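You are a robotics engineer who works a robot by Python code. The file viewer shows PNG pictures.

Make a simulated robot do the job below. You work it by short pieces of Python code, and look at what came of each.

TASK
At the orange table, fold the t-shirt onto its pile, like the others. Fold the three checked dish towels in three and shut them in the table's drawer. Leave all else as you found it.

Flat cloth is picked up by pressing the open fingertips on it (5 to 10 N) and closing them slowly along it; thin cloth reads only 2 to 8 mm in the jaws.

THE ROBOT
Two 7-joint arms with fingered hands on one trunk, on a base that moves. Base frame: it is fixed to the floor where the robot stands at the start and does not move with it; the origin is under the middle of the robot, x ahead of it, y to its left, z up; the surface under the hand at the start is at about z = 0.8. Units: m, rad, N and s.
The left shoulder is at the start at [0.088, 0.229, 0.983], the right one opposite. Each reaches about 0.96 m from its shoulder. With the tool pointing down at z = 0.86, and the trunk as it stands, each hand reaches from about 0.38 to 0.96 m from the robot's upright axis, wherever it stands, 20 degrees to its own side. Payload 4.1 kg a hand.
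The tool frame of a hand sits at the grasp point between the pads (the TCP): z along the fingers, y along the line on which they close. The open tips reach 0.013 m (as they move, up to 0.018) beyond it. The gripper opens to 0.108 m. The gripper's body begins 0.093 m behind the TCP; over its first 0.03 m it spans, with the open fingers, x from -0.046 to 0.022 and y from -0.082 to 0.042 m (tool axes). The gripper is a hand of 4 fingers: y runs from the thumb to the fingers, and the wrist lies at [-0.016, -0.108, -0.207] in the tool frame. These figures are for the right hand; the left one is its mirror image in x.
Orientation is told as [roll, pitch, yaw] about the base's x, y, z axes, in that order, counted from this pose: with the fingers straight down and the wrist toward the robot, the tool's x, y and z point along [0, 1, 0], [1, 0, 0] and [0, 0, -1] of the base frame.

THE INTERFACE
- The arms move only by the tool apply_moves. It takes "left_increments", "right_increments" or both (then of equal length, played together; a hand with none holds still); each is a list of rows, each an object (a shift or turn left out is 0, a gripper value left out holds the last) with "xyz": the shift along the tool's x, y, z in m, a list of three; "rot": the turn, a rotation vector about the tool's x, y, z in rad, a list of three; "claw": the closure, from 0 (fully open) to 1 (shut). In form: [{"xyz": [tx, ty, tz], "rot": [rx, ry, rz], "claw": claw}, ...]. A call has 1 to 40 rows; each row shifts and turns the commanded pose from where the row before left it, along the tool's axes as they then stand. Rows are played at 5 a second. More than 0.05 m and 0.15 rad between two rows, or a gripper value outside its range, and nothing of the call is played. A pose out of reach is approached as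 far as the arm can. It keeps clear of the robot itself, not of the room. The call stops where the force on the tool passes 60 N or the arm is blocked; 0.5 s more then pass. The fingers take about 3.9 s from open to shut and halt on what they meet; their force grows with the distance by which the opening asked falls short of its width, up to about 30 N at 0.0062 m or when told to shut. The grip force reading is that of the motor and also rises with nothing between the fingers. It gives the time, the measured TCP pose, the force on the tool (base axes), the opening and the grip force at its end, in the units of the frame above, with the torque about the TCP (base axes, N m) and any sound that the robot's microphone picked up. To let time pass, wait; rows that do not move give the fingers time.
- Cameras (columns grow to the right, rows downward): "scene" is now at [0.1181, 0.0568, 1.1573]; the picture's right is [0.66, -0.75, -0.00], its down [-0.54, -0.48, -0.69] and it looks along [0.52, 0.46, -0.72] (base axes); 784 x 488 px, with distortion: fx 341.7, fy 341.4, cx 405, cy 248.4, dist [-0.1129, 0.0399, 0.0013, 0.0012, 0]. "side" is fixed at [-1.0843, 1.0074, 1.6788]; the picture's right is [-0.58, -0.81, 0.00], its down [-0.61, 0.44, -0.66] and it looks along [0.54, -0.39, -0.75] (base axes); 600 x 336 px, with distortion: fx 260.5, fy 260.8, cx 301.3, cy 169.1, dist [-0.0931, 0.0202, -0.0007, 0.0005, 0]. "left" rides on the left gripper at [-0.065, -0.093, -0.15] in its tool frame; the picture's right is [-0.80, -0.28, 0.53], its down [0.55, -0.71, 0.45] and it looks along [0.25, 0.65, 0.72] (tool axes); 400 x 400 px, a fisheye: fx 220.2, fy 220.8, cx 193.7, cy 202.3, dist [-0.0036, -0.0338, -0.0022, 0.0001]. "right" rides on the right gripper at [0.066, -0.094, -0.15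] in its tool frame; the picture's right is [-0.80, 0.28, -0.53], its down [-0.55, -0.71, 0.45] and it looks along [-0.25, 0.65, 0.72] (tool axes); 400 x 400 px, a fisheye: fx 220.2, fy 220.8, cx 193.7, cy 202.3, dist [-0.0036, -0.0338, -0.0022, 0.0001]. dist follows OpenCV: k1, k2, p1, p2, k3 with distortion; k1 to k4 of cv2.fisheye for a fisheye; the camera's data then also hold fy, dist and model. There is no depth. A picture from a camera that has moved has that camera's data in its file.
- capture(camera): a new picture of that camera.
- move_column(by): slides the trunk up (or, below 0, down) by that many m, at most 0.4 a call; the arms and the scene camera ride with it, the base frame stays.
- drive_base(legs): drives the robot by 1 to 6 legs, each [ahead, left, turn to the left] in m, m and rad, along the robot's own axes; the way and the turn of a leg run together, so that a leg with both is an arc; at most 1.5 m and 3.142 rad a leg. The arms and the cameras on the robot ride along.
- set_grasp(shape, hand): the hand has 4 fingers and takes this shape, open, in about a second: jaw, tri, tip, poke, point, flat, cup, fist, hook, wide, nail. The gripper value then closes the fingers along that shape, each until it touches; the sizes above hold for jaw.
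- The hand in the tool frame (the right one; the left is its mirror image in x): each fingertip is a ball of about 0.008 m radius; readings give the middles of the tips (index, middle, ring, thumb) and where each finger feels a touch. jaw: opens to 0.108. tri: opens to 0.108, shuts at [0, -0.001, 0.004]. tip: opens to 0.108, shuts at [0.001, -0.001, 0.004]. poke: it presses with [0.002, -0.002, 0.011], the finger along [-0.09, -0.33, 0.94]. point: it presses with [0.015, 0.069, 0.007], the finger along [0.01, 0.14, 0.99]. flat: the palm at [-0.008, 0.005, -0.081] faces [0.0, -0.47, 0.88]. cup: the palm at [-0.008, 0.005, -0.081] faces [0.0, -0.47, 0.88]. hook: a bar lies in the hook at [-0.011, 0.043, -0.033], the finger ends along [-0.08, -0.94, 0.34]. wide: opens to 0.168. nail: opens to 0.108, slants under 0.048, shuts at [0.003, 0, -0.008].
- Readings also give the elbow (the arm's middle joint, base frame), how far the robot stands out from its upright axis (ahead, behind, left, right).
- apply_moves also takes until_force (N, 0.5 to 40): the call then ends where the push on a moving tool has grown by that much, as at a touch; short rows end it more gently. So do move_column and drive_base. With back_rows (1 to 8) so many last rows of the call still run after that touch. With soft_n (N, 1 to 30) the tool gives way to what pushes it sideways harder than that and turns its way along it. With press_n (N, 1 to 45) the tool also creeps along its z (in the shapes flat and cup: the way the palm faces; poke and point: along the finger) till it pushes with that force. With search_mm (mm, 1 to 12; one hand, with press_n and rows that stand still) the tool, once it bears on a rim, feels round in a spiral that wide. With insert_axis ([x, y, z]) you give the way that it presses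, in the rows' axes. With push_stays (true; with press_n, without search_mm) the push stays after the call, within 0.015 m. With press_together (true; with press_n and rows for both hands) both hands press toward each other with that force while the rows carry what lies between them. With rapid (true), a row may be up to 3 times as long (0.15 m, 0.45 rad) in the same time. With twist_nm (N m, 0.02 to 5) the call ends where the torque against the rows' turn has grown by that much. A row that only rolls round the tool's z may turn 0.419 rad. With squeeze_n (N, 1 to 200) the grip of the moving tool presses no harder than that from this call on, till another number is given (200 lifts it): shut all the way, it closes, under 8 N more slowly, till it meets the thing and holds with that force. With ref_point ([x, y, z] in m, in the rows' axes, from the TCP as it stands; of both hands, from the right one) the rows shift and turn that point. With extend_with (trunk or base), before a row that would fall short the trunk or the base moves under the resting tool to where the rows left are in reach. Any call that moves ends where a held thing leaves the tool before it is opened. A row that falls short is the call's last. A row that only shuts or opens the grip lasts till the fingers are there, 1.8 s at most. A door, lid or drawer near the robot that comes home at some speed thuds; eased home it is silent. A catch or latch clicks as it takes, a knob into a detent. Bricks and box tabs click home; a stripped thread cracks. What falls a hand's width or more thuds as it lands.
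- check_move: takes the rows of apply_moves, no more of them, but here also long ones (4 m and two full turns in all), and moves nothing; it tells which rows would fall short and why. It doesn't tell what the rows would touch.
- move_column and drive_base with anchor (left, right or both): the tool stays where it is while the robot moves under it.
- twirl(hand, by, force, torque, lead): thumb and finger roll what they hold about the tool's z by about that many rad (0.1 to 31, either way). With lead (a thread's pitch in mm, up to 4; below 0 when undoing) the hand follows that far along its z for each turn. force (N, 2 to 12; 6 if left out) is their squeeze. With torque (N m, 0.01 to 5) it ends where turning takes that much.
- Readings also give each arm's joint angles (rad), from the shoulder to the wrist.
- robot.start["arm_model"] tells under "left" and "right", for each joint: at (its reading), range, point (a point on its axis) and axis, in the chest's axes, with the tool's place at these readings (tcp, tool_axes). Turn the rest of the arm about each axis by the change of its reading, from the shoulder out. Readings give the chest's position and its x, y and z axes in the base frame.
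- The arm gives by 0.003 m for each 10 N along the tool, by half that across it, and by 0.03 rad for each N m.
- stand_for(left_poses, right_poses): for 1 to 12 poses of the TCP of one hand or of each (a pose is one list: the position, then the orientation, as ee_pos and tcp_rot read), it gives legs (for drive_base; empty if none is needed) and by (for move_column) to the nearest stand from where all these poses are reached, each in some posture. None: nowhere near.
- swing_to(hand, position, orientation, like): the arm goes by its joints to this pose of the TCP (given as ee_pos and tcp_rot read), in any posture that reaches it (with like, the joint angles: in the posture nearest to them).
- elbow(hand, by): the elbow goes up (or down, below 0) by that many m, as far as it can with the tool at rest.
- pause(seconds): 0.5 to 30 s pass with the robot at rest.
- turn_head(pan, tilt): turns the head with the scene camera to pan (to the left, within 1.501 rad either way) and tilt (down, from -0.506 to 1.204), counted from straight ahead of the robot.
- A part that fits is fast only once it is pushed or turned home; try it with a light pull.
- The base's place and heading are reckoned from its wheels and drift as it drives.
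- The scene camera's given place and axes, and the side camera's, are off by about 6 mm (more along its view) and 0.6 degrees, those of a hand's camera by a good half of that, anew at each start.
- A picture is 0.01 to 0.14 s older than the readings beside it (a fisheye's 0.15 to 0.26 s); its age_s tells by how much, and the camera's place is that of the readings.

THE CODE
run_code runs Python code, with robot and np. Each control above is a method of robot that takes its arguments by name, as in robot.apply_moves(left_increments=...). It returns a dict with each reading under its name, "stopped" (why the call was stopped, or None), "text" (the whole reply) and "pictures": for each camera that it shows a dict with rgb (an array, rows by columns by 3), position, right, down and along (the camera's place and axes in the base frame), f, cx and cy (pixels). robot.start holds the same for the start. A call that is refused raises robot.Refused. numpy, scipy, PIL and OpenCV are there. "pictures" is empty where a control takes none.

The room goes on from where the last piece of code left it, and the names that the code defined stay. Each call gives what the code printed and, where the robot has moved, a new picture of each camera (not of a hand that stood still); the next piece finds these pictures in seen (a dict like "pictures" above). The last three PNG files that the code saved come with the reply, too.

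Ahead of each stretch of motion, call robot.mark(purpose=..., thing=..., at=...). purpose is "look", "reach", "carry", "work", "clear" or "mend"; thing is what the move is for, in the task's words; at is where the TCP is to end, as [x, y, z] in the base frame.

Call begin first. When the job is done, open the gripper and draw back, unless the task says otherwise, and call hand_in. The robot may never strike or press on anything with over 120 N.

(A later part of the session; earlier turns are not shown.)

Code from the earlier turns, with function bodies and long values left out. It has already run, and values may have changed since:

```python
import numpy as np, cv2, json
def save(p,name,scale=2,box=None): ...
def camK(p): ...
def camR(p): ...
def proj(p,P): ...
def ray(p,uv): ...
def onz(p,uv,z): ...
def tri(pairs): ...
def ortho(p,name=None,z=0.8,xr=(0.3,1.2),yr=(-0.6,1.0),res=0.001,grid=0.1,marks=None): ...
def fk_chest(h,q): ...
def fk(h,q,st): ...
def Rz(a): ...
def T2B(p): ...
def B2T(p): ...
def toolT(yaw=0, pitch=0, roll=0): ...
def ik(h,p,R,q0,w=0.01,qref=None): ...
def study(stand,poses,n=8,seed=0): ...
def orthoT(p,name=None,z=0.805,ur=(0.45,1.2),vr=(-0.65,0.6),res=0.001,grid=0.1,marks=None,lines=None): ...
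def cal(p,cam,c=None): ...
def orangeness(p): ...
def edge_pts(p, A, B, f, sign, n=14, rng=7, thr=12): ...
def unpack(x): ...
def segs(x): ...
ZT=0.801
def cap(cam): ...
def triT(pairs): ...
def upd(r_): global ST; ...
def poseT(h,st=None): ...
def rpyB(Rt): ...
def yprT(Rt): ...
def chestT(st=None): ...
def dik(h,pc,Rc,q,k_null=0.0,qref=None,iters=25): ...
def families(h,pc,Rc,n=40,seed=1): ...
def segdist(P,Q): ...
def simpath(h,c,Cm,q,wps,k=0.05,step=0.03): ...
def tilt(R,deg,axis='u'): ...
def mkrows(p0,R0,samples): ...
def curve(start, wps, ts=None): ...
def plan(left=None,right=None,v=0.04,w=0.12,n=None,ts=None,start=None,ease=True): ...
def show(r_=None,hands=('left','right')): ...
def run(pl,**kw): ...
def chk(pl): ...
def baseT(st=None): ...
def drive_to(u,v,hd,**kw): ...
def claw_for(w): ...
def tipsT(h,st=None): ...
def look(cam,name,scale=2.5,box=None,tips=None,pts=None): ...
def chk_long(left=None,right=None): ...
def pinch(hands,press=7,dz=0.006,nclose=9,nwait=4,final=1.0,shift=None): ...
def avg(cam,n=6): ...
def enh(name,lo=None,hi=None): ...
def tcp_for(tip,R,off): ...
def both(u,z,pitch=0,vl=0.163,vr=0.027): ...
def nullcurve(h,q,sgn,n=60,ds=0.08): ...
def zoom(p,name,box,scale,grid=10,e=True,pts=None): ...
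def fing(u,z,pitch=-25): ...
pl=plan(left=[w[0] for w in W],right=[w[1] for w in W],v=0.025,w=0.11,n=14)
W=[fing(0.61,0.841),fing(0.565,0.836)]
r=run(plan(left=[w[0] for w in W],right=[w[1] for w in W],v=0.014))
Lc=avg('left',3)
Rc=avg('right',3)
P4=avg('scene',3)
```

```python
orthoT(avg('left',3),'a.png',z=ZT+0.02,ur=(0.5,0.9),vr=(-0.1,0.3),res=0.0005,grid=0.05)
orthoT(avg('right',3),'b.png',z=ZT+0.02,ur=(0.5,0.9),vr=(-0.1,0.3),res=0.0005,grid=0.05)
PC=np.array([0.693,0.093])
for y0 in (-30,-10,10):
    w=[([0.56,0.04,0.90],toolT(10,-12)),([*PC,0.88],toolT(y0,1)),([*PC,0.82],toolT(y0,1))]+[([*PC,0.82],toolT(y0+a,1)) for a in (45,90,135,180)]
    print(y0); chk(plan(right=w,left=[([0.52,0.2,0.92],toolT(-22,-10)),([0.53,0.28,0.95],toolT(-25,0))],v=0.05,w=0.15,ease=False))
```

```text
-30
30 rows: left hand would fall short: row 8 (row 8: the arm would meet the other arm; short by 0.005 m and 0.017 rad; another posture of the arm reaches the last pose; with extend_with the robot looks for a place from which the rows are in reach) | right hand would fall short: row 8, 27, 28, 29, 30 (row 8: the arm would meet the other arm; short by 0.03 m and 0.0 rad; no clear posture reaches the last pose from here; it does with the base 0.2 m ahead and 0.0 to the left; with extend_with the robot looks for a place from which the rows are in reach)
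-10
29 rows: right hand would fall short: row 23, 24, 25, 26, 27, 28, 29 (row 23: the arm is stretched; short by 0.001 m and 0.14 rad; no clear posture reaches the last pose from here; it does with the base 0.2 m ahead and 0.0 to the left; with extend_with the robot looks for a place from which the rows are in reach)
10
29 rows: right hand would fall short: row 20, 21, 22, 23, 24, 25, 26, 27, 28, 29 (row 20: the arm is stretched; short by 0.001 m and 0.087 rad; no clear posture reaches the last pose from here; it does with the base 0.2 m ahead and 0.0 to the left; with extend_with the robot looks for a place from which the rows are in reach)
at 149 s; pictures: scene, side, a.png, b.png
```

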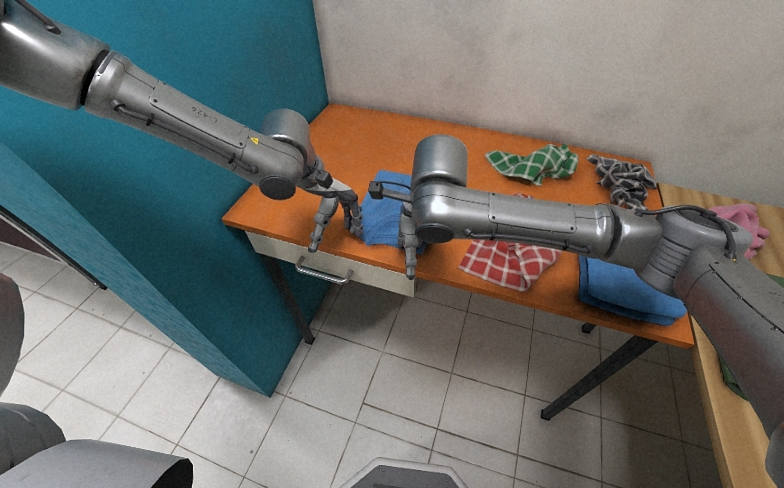

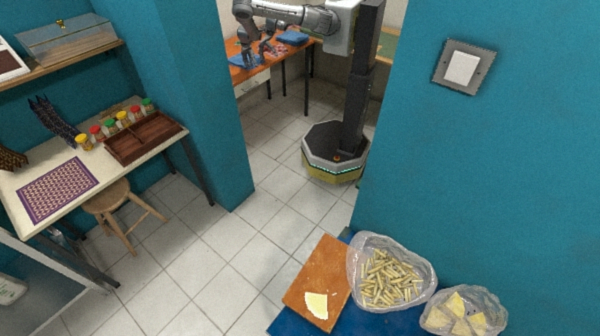

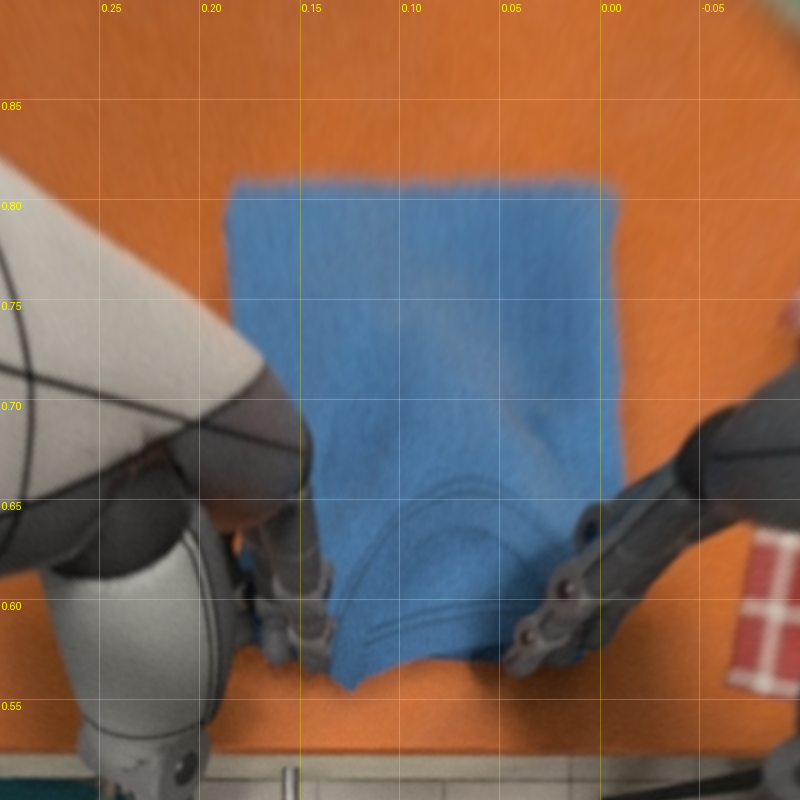

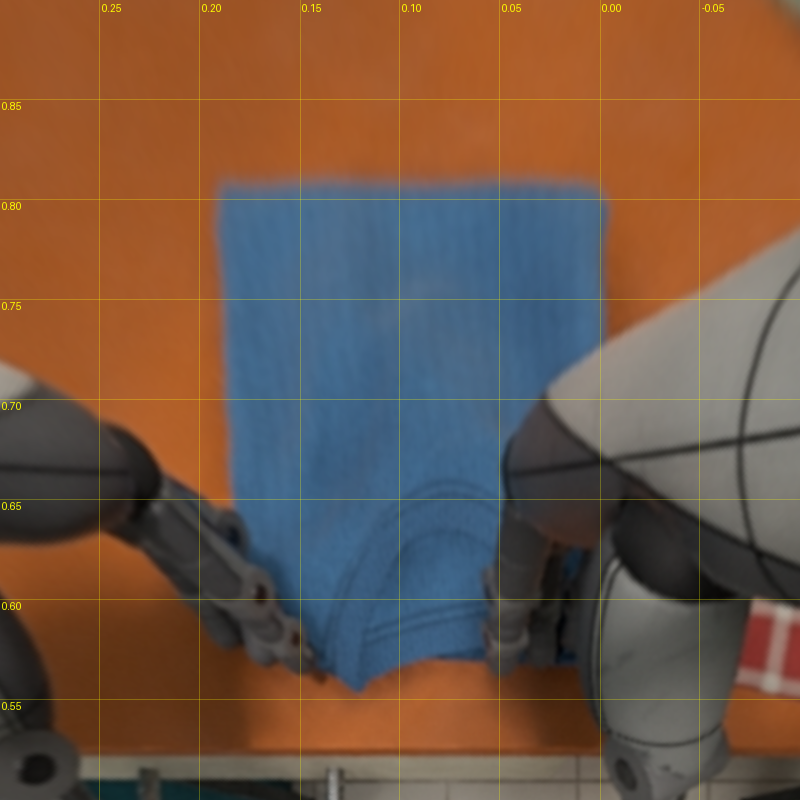

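```python
robot.mark(purpose='reach',thing='folded t-shirt',at=list(T2B([0.69,0.09,0.84])))
r=run(plan(left=[([0.52,0.19,0.90],toolT(-22,-16)),([0.62,0.31,0.95],toolT(-28,0),claw_for(0.07))],right=[([0.525,0.03,0.895],toolT(15,-16)),([0.585,0.05,0.895],toolT(-5,0),0.0)],ts=[0,0.35,1],v=0.035)); show(r)
r=drive_to(0.095,-0.15,15); show(r); print(baseT())
r=upd(robot.turn_head(pan=-0.15,tilt=0.85))
def rotpath(y0,z,c0=(0.69,0.09),c1=(0.70,0.09),c2=(0.70,0.045),tot=180):
    return [([*c1,z],toolT(y0+45,1)),([*c1,z],toolT(y0+90,1)),([c1[0],c1[1]-0.004,z],toolT(y0+140,1)),([*c2,z],toolT(y0+tot,1))]
for y0 in (-40,-30):
    w=[([0.69,0.09,0.82],toolT(y0,1))]+rotpath(y0,0.82); print(y0); chk(plan(right=w,v=0.05,w=0.15,ease=False))
P4=avg('scene',3); orthoT(P4,'c.png',z=ZT+0.02,ur=(0.5,1.15),vr=(-0.6,0.4),res=0.0008,grid=0.05)
```

```text
t 151.9 stopped: None
  left [0.6198 0.3083 0.9504] [-28.1  -0.3   0.1] w 0.0688 gf 0.0 F [0.7, 1.5, -0.7] elb [0.23 0.42 1.32] q [ 1.7   1.25 -2.    1.75  1.83 -0.39 -0.  ]
  right [0.5846 0.0501 0.8951] [-5.2  0.1 -0.3] w 0.105 gf 0.0 F [0.6, 0.3, -1.6] elb [ 0.49 -0.3   1.09] q [ 1.24  0.32 -1.35  1.78  0.64 -1.78  1.91]
    left joints allow a turn about the tool's z of : [2.793, 0.0]
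    right joints allow a turn about the tool's z of : [1.222, -4.363]
t 153.8 stopped: None
  left [0.6852 0.3403 0.9503] [-24.4  -0.1   0.1] w 0.0696 gf 0.1 F [-0.1, 0.7, -0.1] elb [0.29 0.43 1.32] q [ 1.7   1.25 -2.    1.75  1.83 -0.39 -0.  ]
  right [0.6666 0.0799 0.8952] [-1.4  0.1 -0.4] w 0.105 gf 0.1 F [-1.2, 1.2, -0.1] elb [ 0.6  -0.27  1.09] q [ 1.24  0.32 -1.35  1.78  0.64 -1.78  1.91]
(array([ 0.0946, -0.1461]), np.float64(15.041861850247612))
-40
26 rows: every row is in reach
-30
25 rows: every row is in reach
at 155 s; pictures: scene, right, left, side, c.png
```

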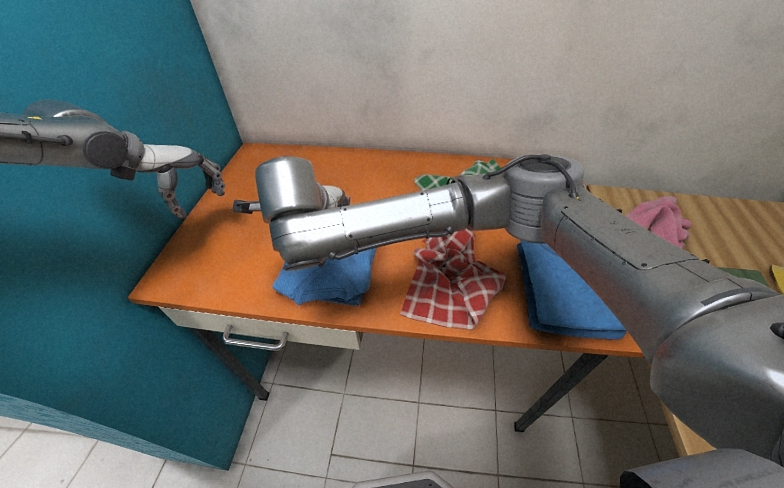

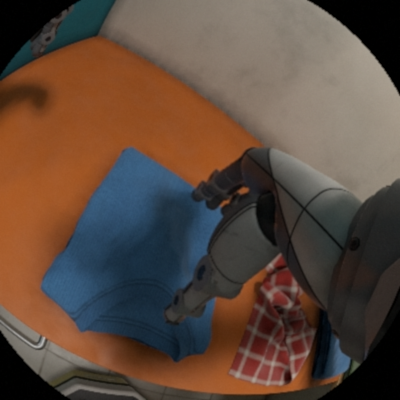

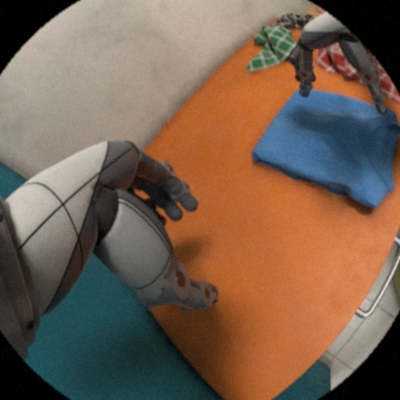

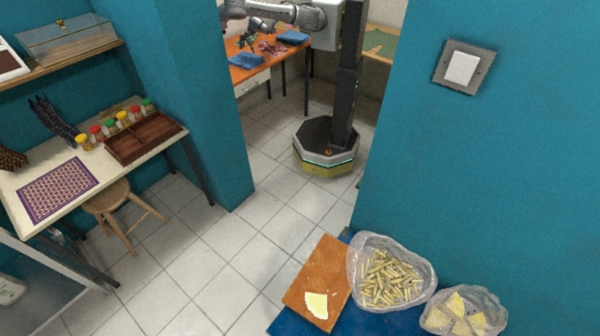

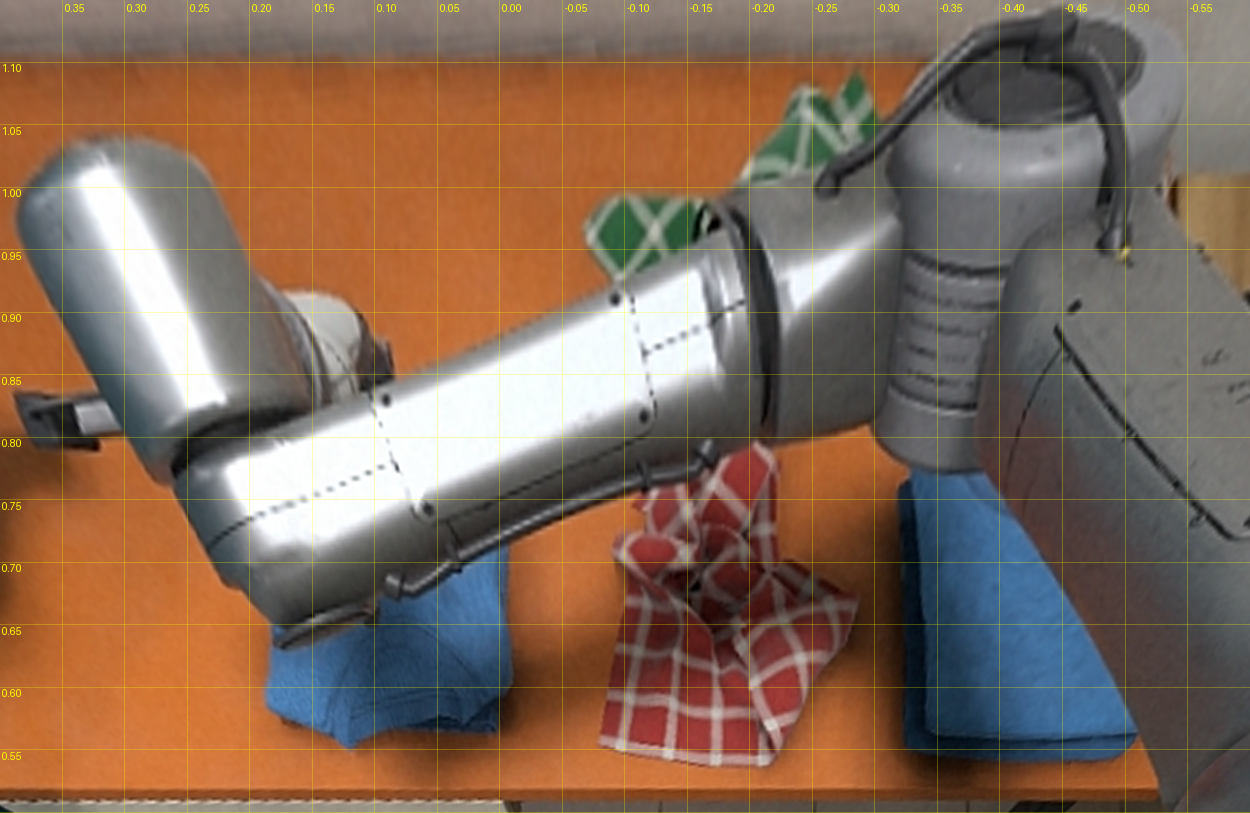

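```python
robot.mark(purpose='work',thing='folded t-shirt: turn it so the collar lies like the pile',at=list(T2B([0.70,0.045,0.82])))
r=run(plan(right=[([0.688,0.09,0.865],toolT(-26,1)),([0.69,0.09,0.826],toolT(-30,1))],v=0.025)); show(r,['right'])
r=run({'right_increments':[{'xyz':[0,0,0]}]*6},press_n=3); show(r,['right']); print(r['right_fingertips'])
zc=poseT('right')[0][2]
r=run(plan(right=[([0.70,0.09,zc],toolT(15,1))],w=0.08)); show(r,['right'])
Lc=look('left','a.png',5,(200,0,400,220)); Rc=look('right','b.png',2.5)
```

```text
t 156.9 stopped: None
  right [0.6901 0.0903 0.8261] [-30.    0.9  -0. ] w 0.105 gf 0.0 F [0.3, 0.8, -2.1] elb [ 0.58 -0.21  1.1 ] q [ 1.34  0.16 -1.55  1.44  0.87 -1.77  2.38]
    right joints allow a turn about the tool's z of : [1.047, -3.316]
t 158.3 stopped: None
  right [0.6899 0.0901 0.8203] [-30.    0.9  -0. ] w 0.104 gf 0.1 F [-1.8, 0.5, 1.4] elb [ 0.58 -0.21  1.1 ] q [ 1.33  0.16 -1.55  1.43  0.87 -1.76  2.37]
    left_mean force : [-0.54, 0.73, 0.2]
    right_mean force : [-1.27, 0.8, 0.42]
    right joints allow a turn about the tool's z of : [1.047, -2.269]
[[0.0088, 0.0597, 0.0042], [-0.0098, 0.0627, 0.0039], [-0.0262, 0.062, 0.0013], [-0.0059, -0.0607, 0.0017]]
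t 161.2 stopped: None
  right [0.7    0.0904 0.8203] [14.6  1.1 -0.2] w 0.101 gf 0.1 F [-0.4, -0.9, 2.3] elb [ 0.61 -0.28  1.13] q [ 1.36  0.38 -1.69  1.66  0.63 -1.28  1.87]
    right joints allow a turn about the tool's z of : [1.745, -1.396]
at 162 s; pictures: scene, right, side, a.png, b.png
```

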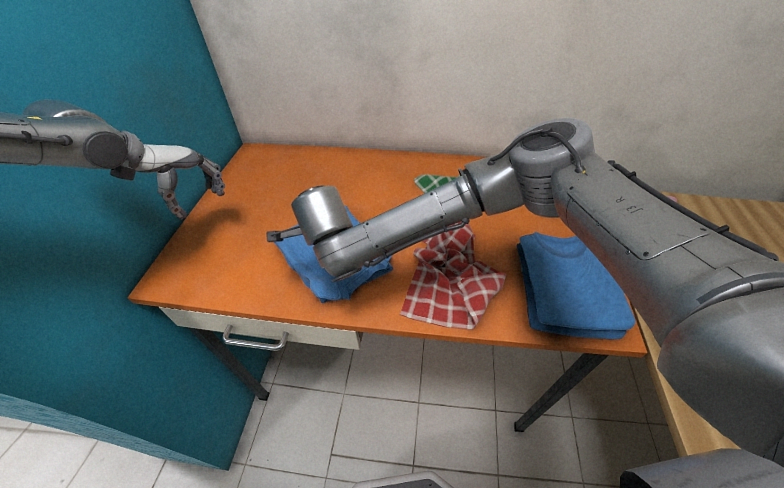

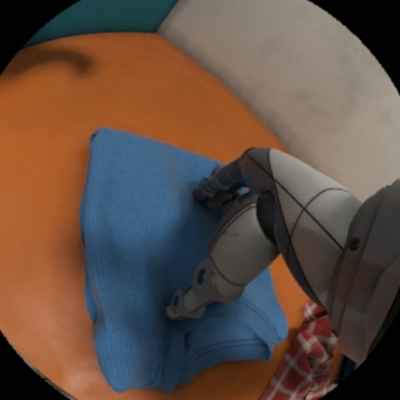

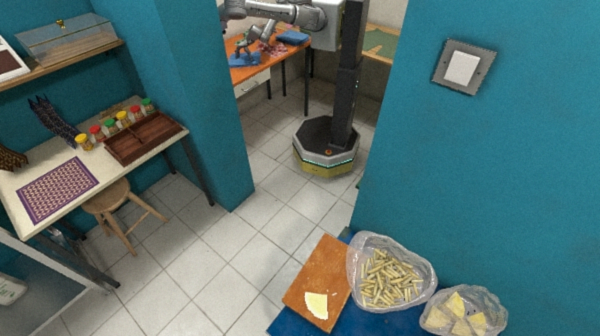

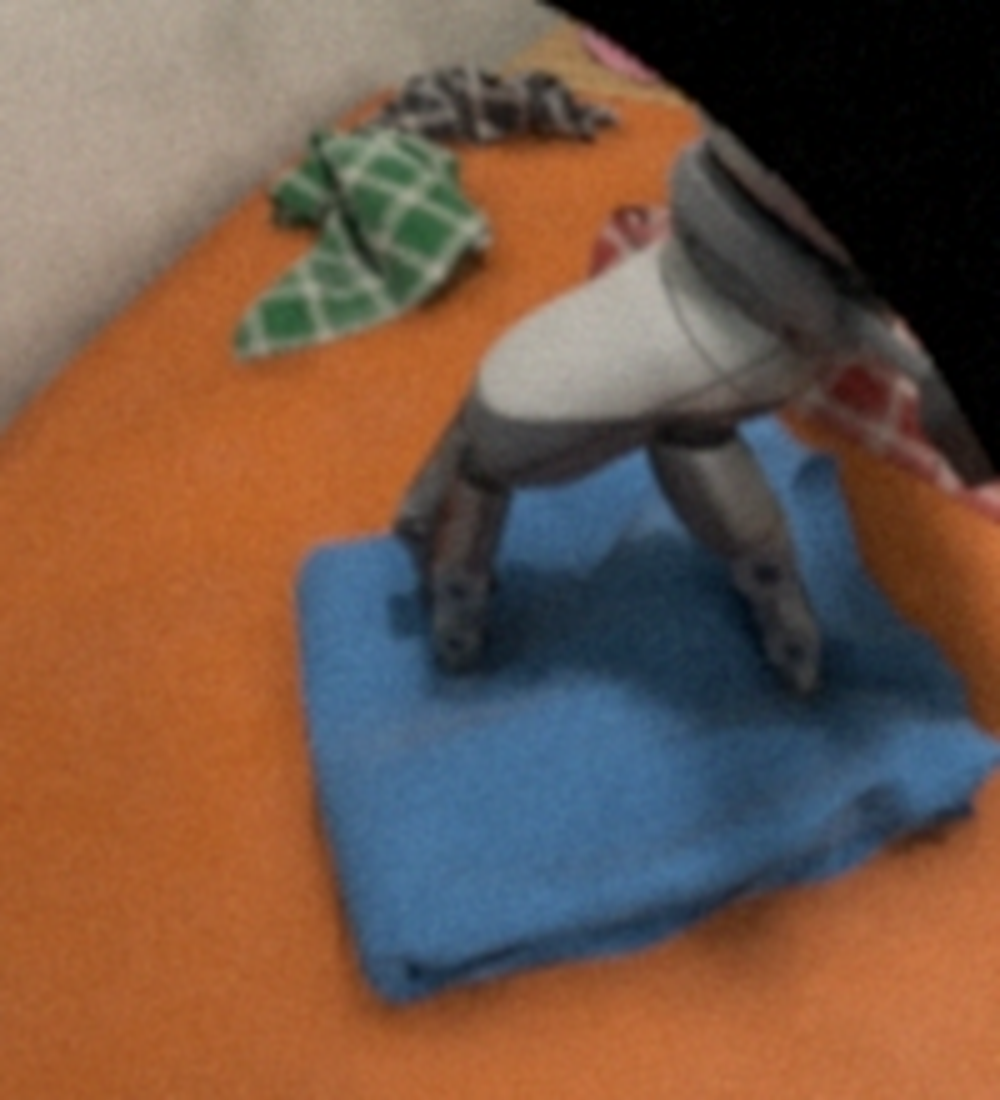

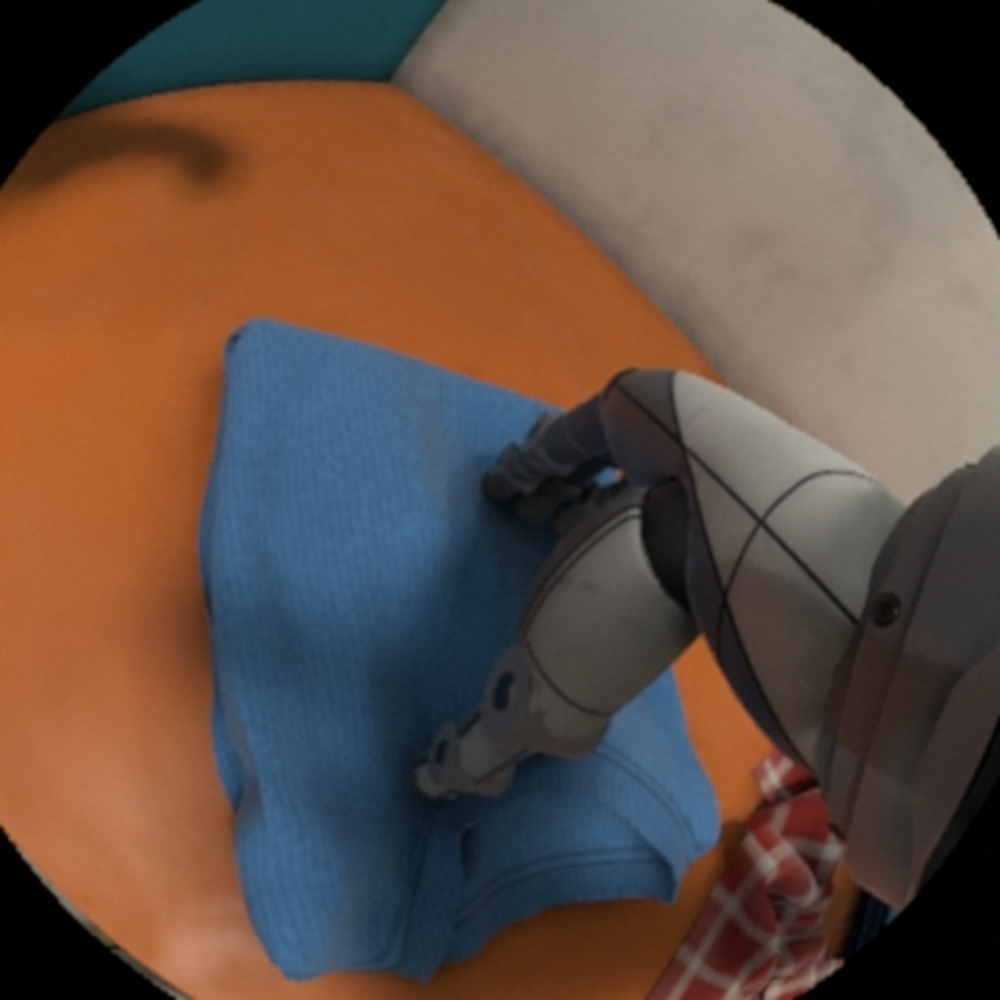

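```python
r=run(plan(right=rotpath(-30,zc)[1:],w=0.1)); show(r,['right'])
P4=avg('scene',3); orthoT(P4,'c.png',z=ZT+0.02,ur=(0.5,1.0),vr=(-0.6,0.4),res=0.0008,grid=0.05)
Lc=look('left','a.png',5,(200,0,400,220)); Rc=look('right','b.png',2.5)
```

```text
t 168.6 stopped: None
  right [0.7009 0.0451 0.8204] [150.4   1.1  -0.1] w 0.1008 gf 0.0 F [-0.1, 1.5, 0.6] elb [ 0.6  -0.22  1.18] q [ 1.58  0.25 -2.37  0.77  0.05  1.22  0.9 ]
    right joints allow a turn about the tool's z of : [4.363, -0.349]
at 170 s; pictures: scene, right, side, c.png, a.png, b.png
```

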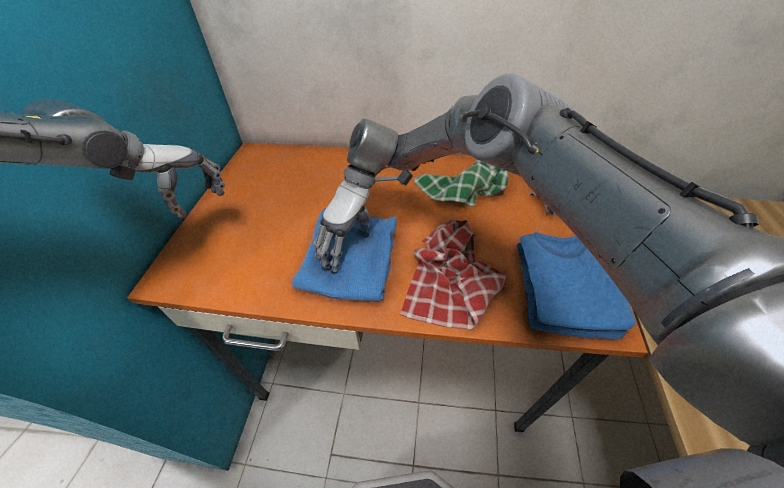

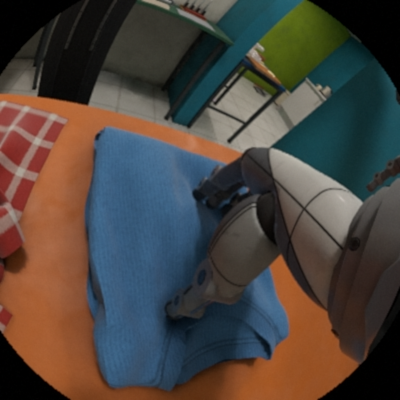

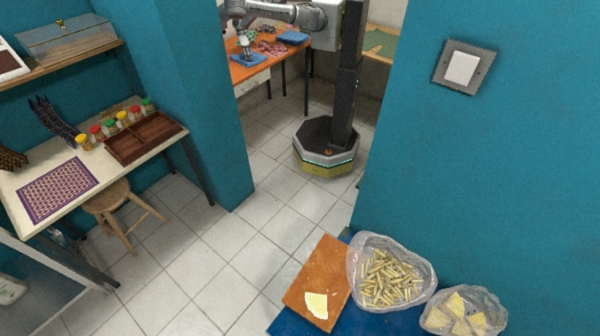

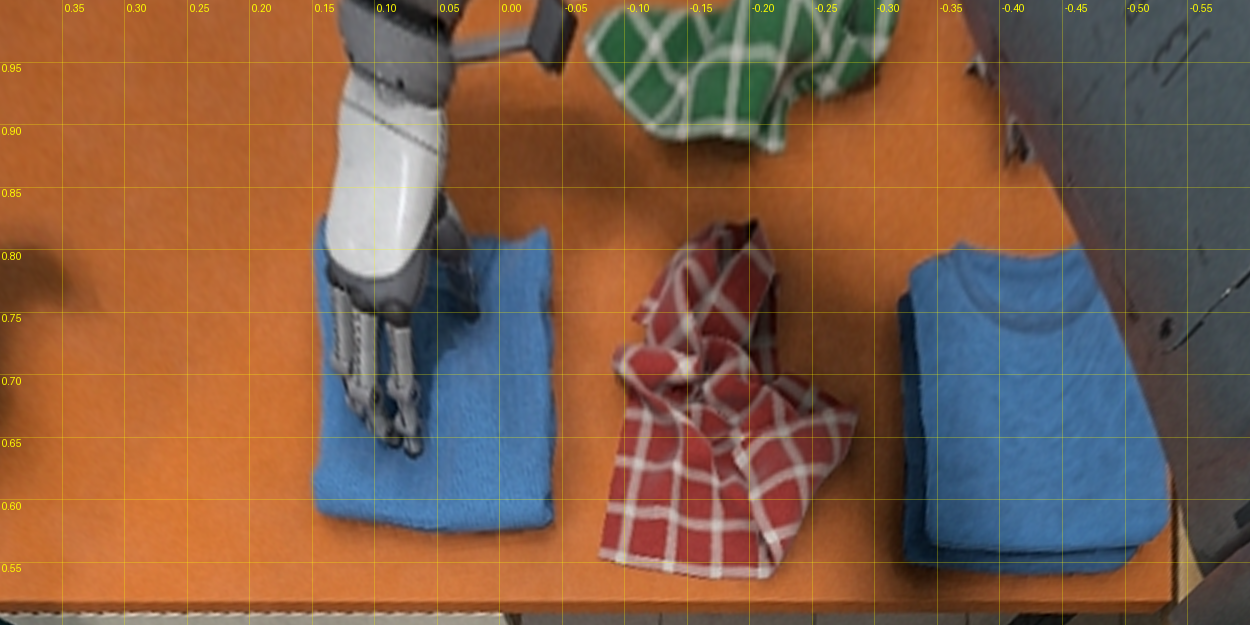

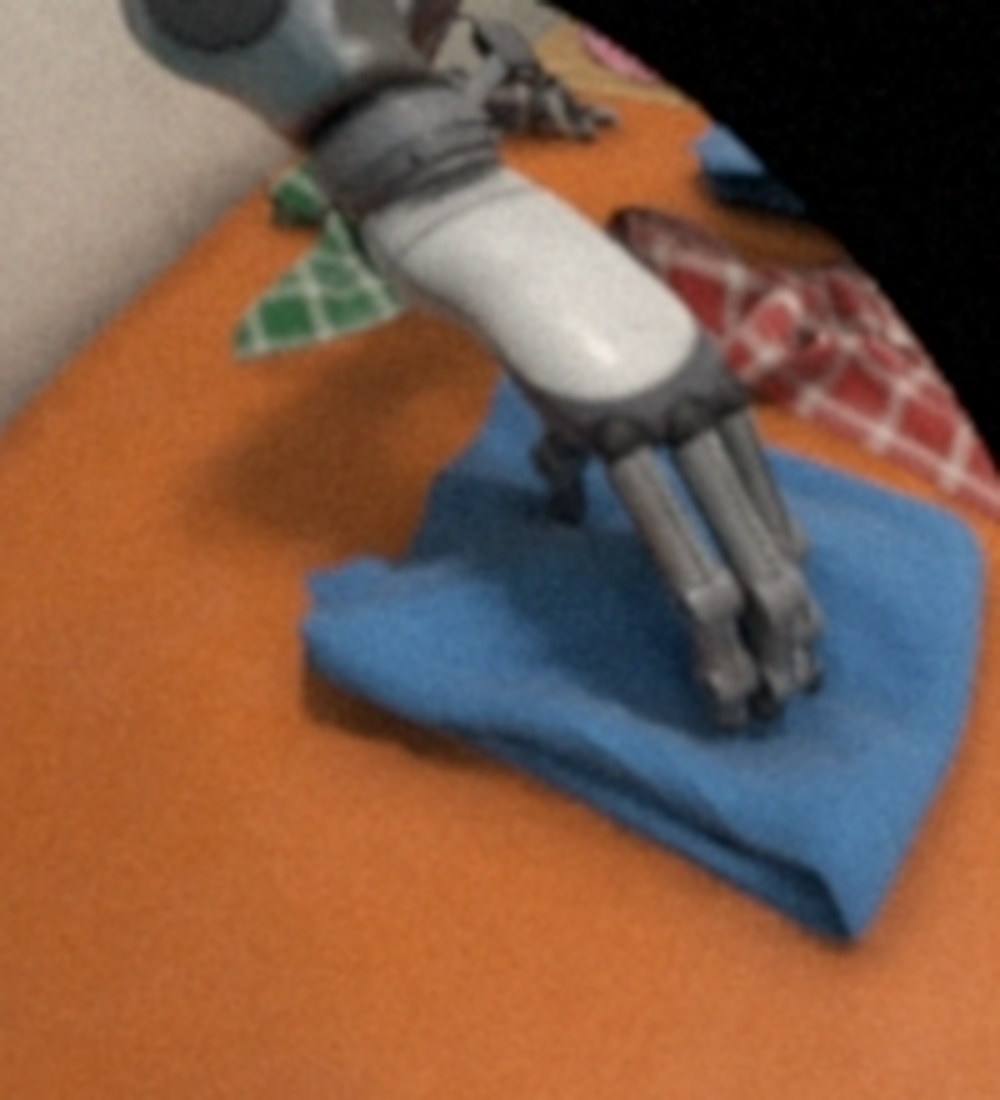

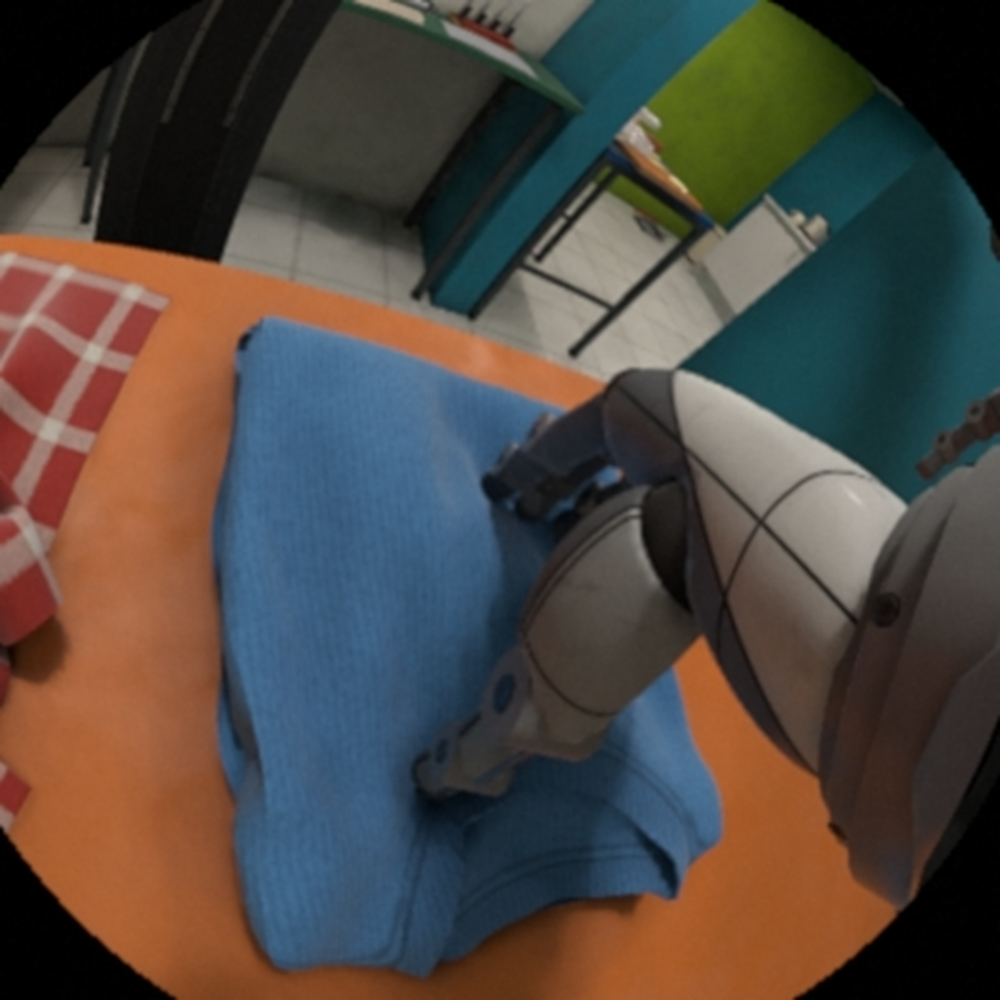

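```python
robot.mark(purpose='reach',thing='folded t-shirt, its near fold',at=list(T2B([0.612,0.112,0.82])))
cl=claw_for(0.062); LF,RF=toolT(-20,4),toolT(20,4)
pl=plan(left=[([0.67,0.31,0.945],toolT(-24,1)),([0.63,0.20,0.91],toolT(-22,3),cl),([0.612,0.112,0.855],LF,cl)],right=[([0.70,0.04,0.868],toolT(140,1)),([0.64,-0.005,0.885],toolT(65,3),cl),([0.608,-0.008,0.855],RF,cl)],ts=[0,0.15,0.62,1],w=0.14)
chk(pl); r=run(pl); show(r)
gl=tipsT('left'); gl[:,2]=ZT+.012; gr=tipsT('right'); gr[:,2]=ZT+.012
Lc=look('left','a.png',2.5,pts=gl); Rc=look('right','b.png',2.5,pts=gr)
orthoT(Rc,'c.png',z=ZT+0.015,ur=(0.5,0.9),vr=(-0.15,0.25),res=0.0005,grid=0.05,marks=list(gl)+list(gr))
```

```text
27 rows: every row is in reach
t 175.6 stopped: None
  left [0.612  0.1113 0.8549] [-19.9   3.7   0.1] w 0.0628 gf 0.1 F [-0.8, 2.1, 0.4] elb [0.32 0.43 1.17] q [ 1.2   1.07 -1.71  2.18  0.37 -0.77  1.34]
  right [ 0.6081 -0.0087  0.8532] [20.1  4.1 -0.1] w 0.062 gf 0.0 F [0.4, 0.5, 0.0] elb [ 0.62 -0.3   1.27] q [ 1.71  0.53 -2.16  2.2   0.48 -1.22  2.4 ]
    left joints allow a turn about the tool's z of : [5.934, -0.873]
    right joints allow a turn about the tool's z of : [1.222, -4.363]
at 176 s; pictures: scene, right, left, side, a.png, b.png, c.png
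```

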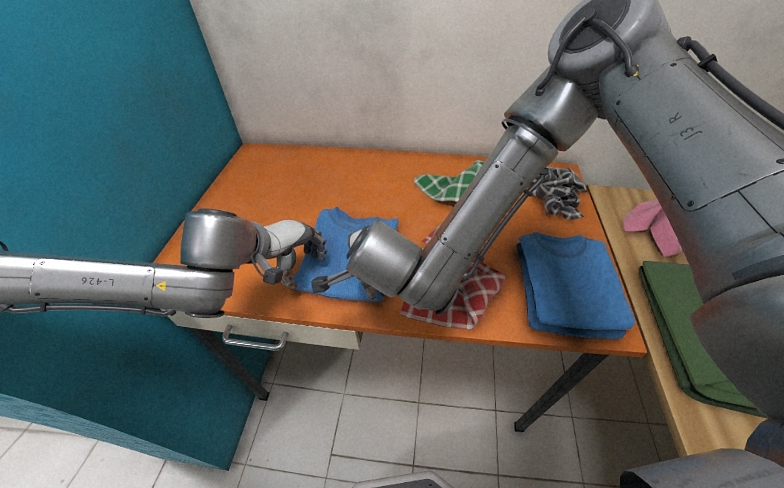

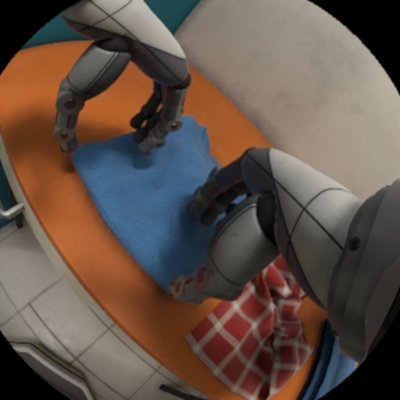

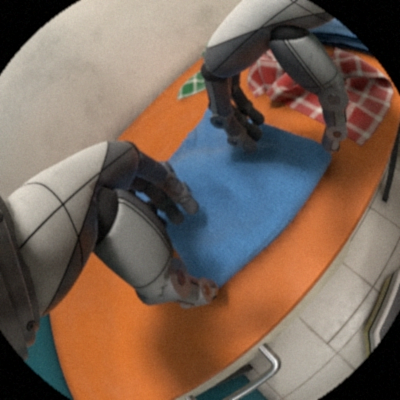

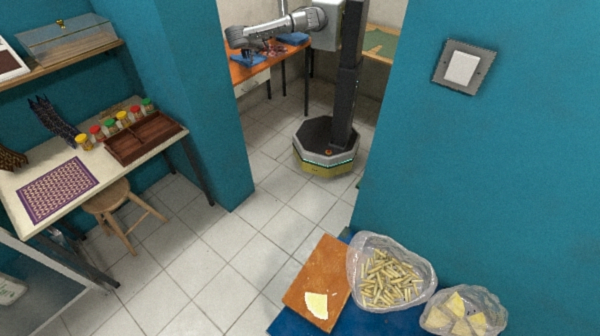

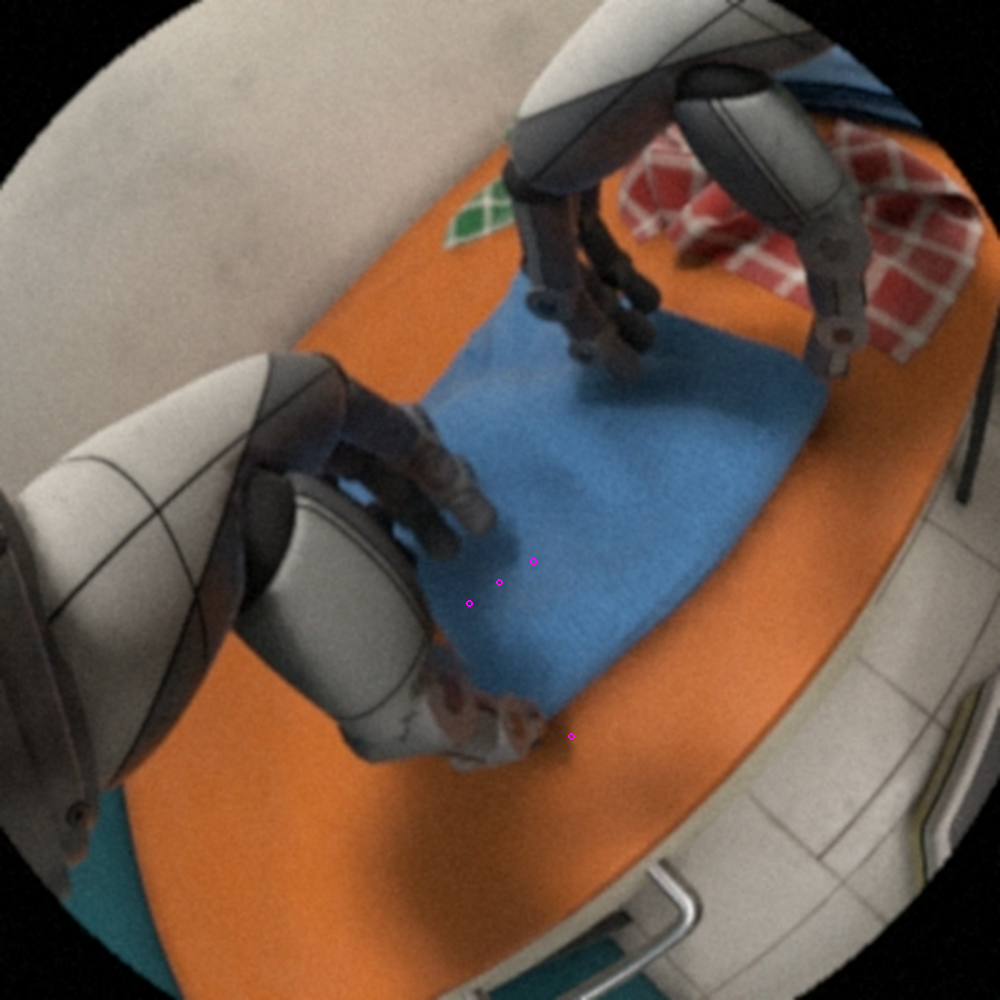

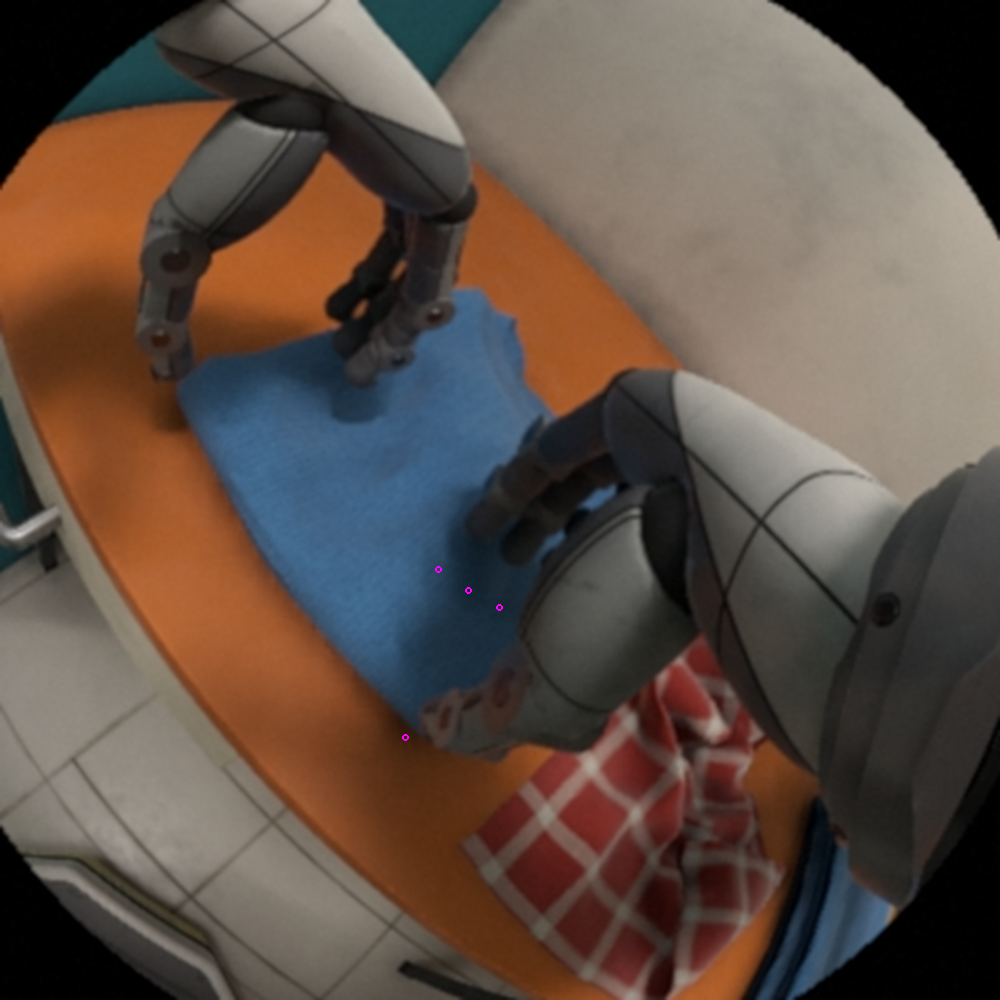

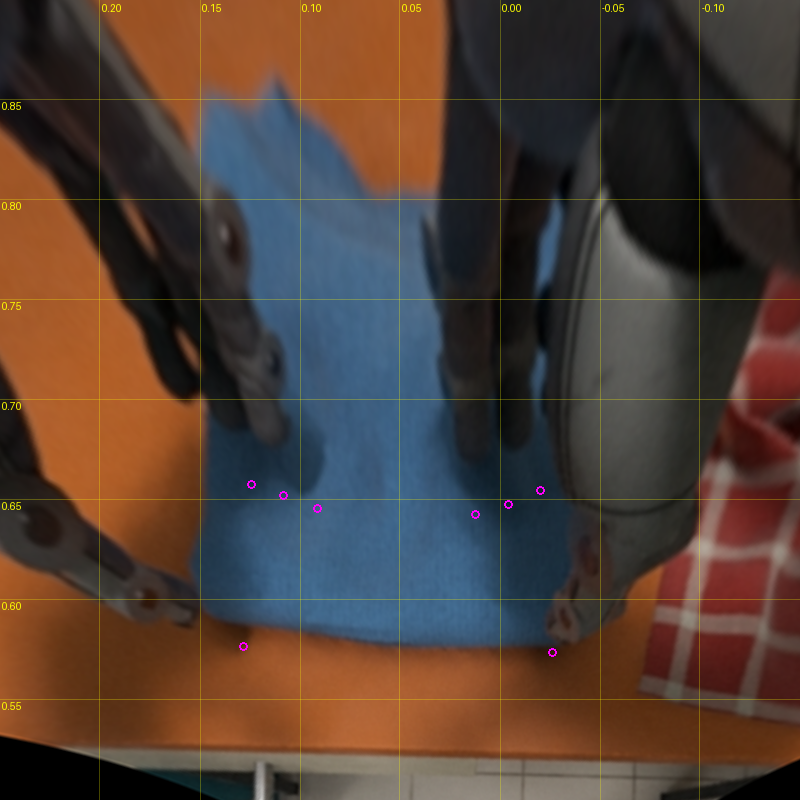

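```python
r=run(plan(left=[([0.612,0.111,0.824],LF)],right=[([0.605,-0.007,0.824],RF)],v=0.012))
r=pinch(['left','right'],press=7,dz=0.005,nclose=14,nwait=4); show(r); print(r['left_fingertips'],r['right_fingertips'])
Lc=look('left','a.png',2.5); Rc=look('right','b.png',2.5)
```

```text
t 184.4 stopped: None
  left [0.6137 0.1099 0.8194] [-20.    4.7   0. ] w 0.0114 gf 30.5 F [1.1, 0.1, 7.9] elb [0.31 0.42 1.14] q [ 1.12  1.03 -1.7   2.11  0.26 -0.74  1.36]
  right [ 0.6054 -0.0058  0.8185] [19.9  4.2  0. ] w 0.0124 gf 30.3 F [1.0, 2.3, 8.1] elb [ 0.62 -0.3   1.23] q [ 1.63  0.49 -2.17  2.14  0.42 -1.24  2.4 ]
    left_mean force : [-0.06, -0.42, 7.21]
    right_mean force : [0.65, 1.41, 7.38]
    left joints allow a turn about the tool's z of : [5.934, -0.873]
    right joints allow a turn about the tool's z of : [1.222, -4.363]
[[-0.015, 0.0127, 0.004], [0.0091, 0.0159, 0.0035], [0.0277, 0.0119, 0.0014], [-0.0026, -0.0047, -0.0002]] [[0.0091, 0.0152, 0.0038], [-0.0103, 0.0159, 0.0031], [-0.0276, 0.0132, 0.0006], [0.0027, -0.0037, 0.0]]
at 185 s; pictures: scene, right, left, side, a.png, b.png
```

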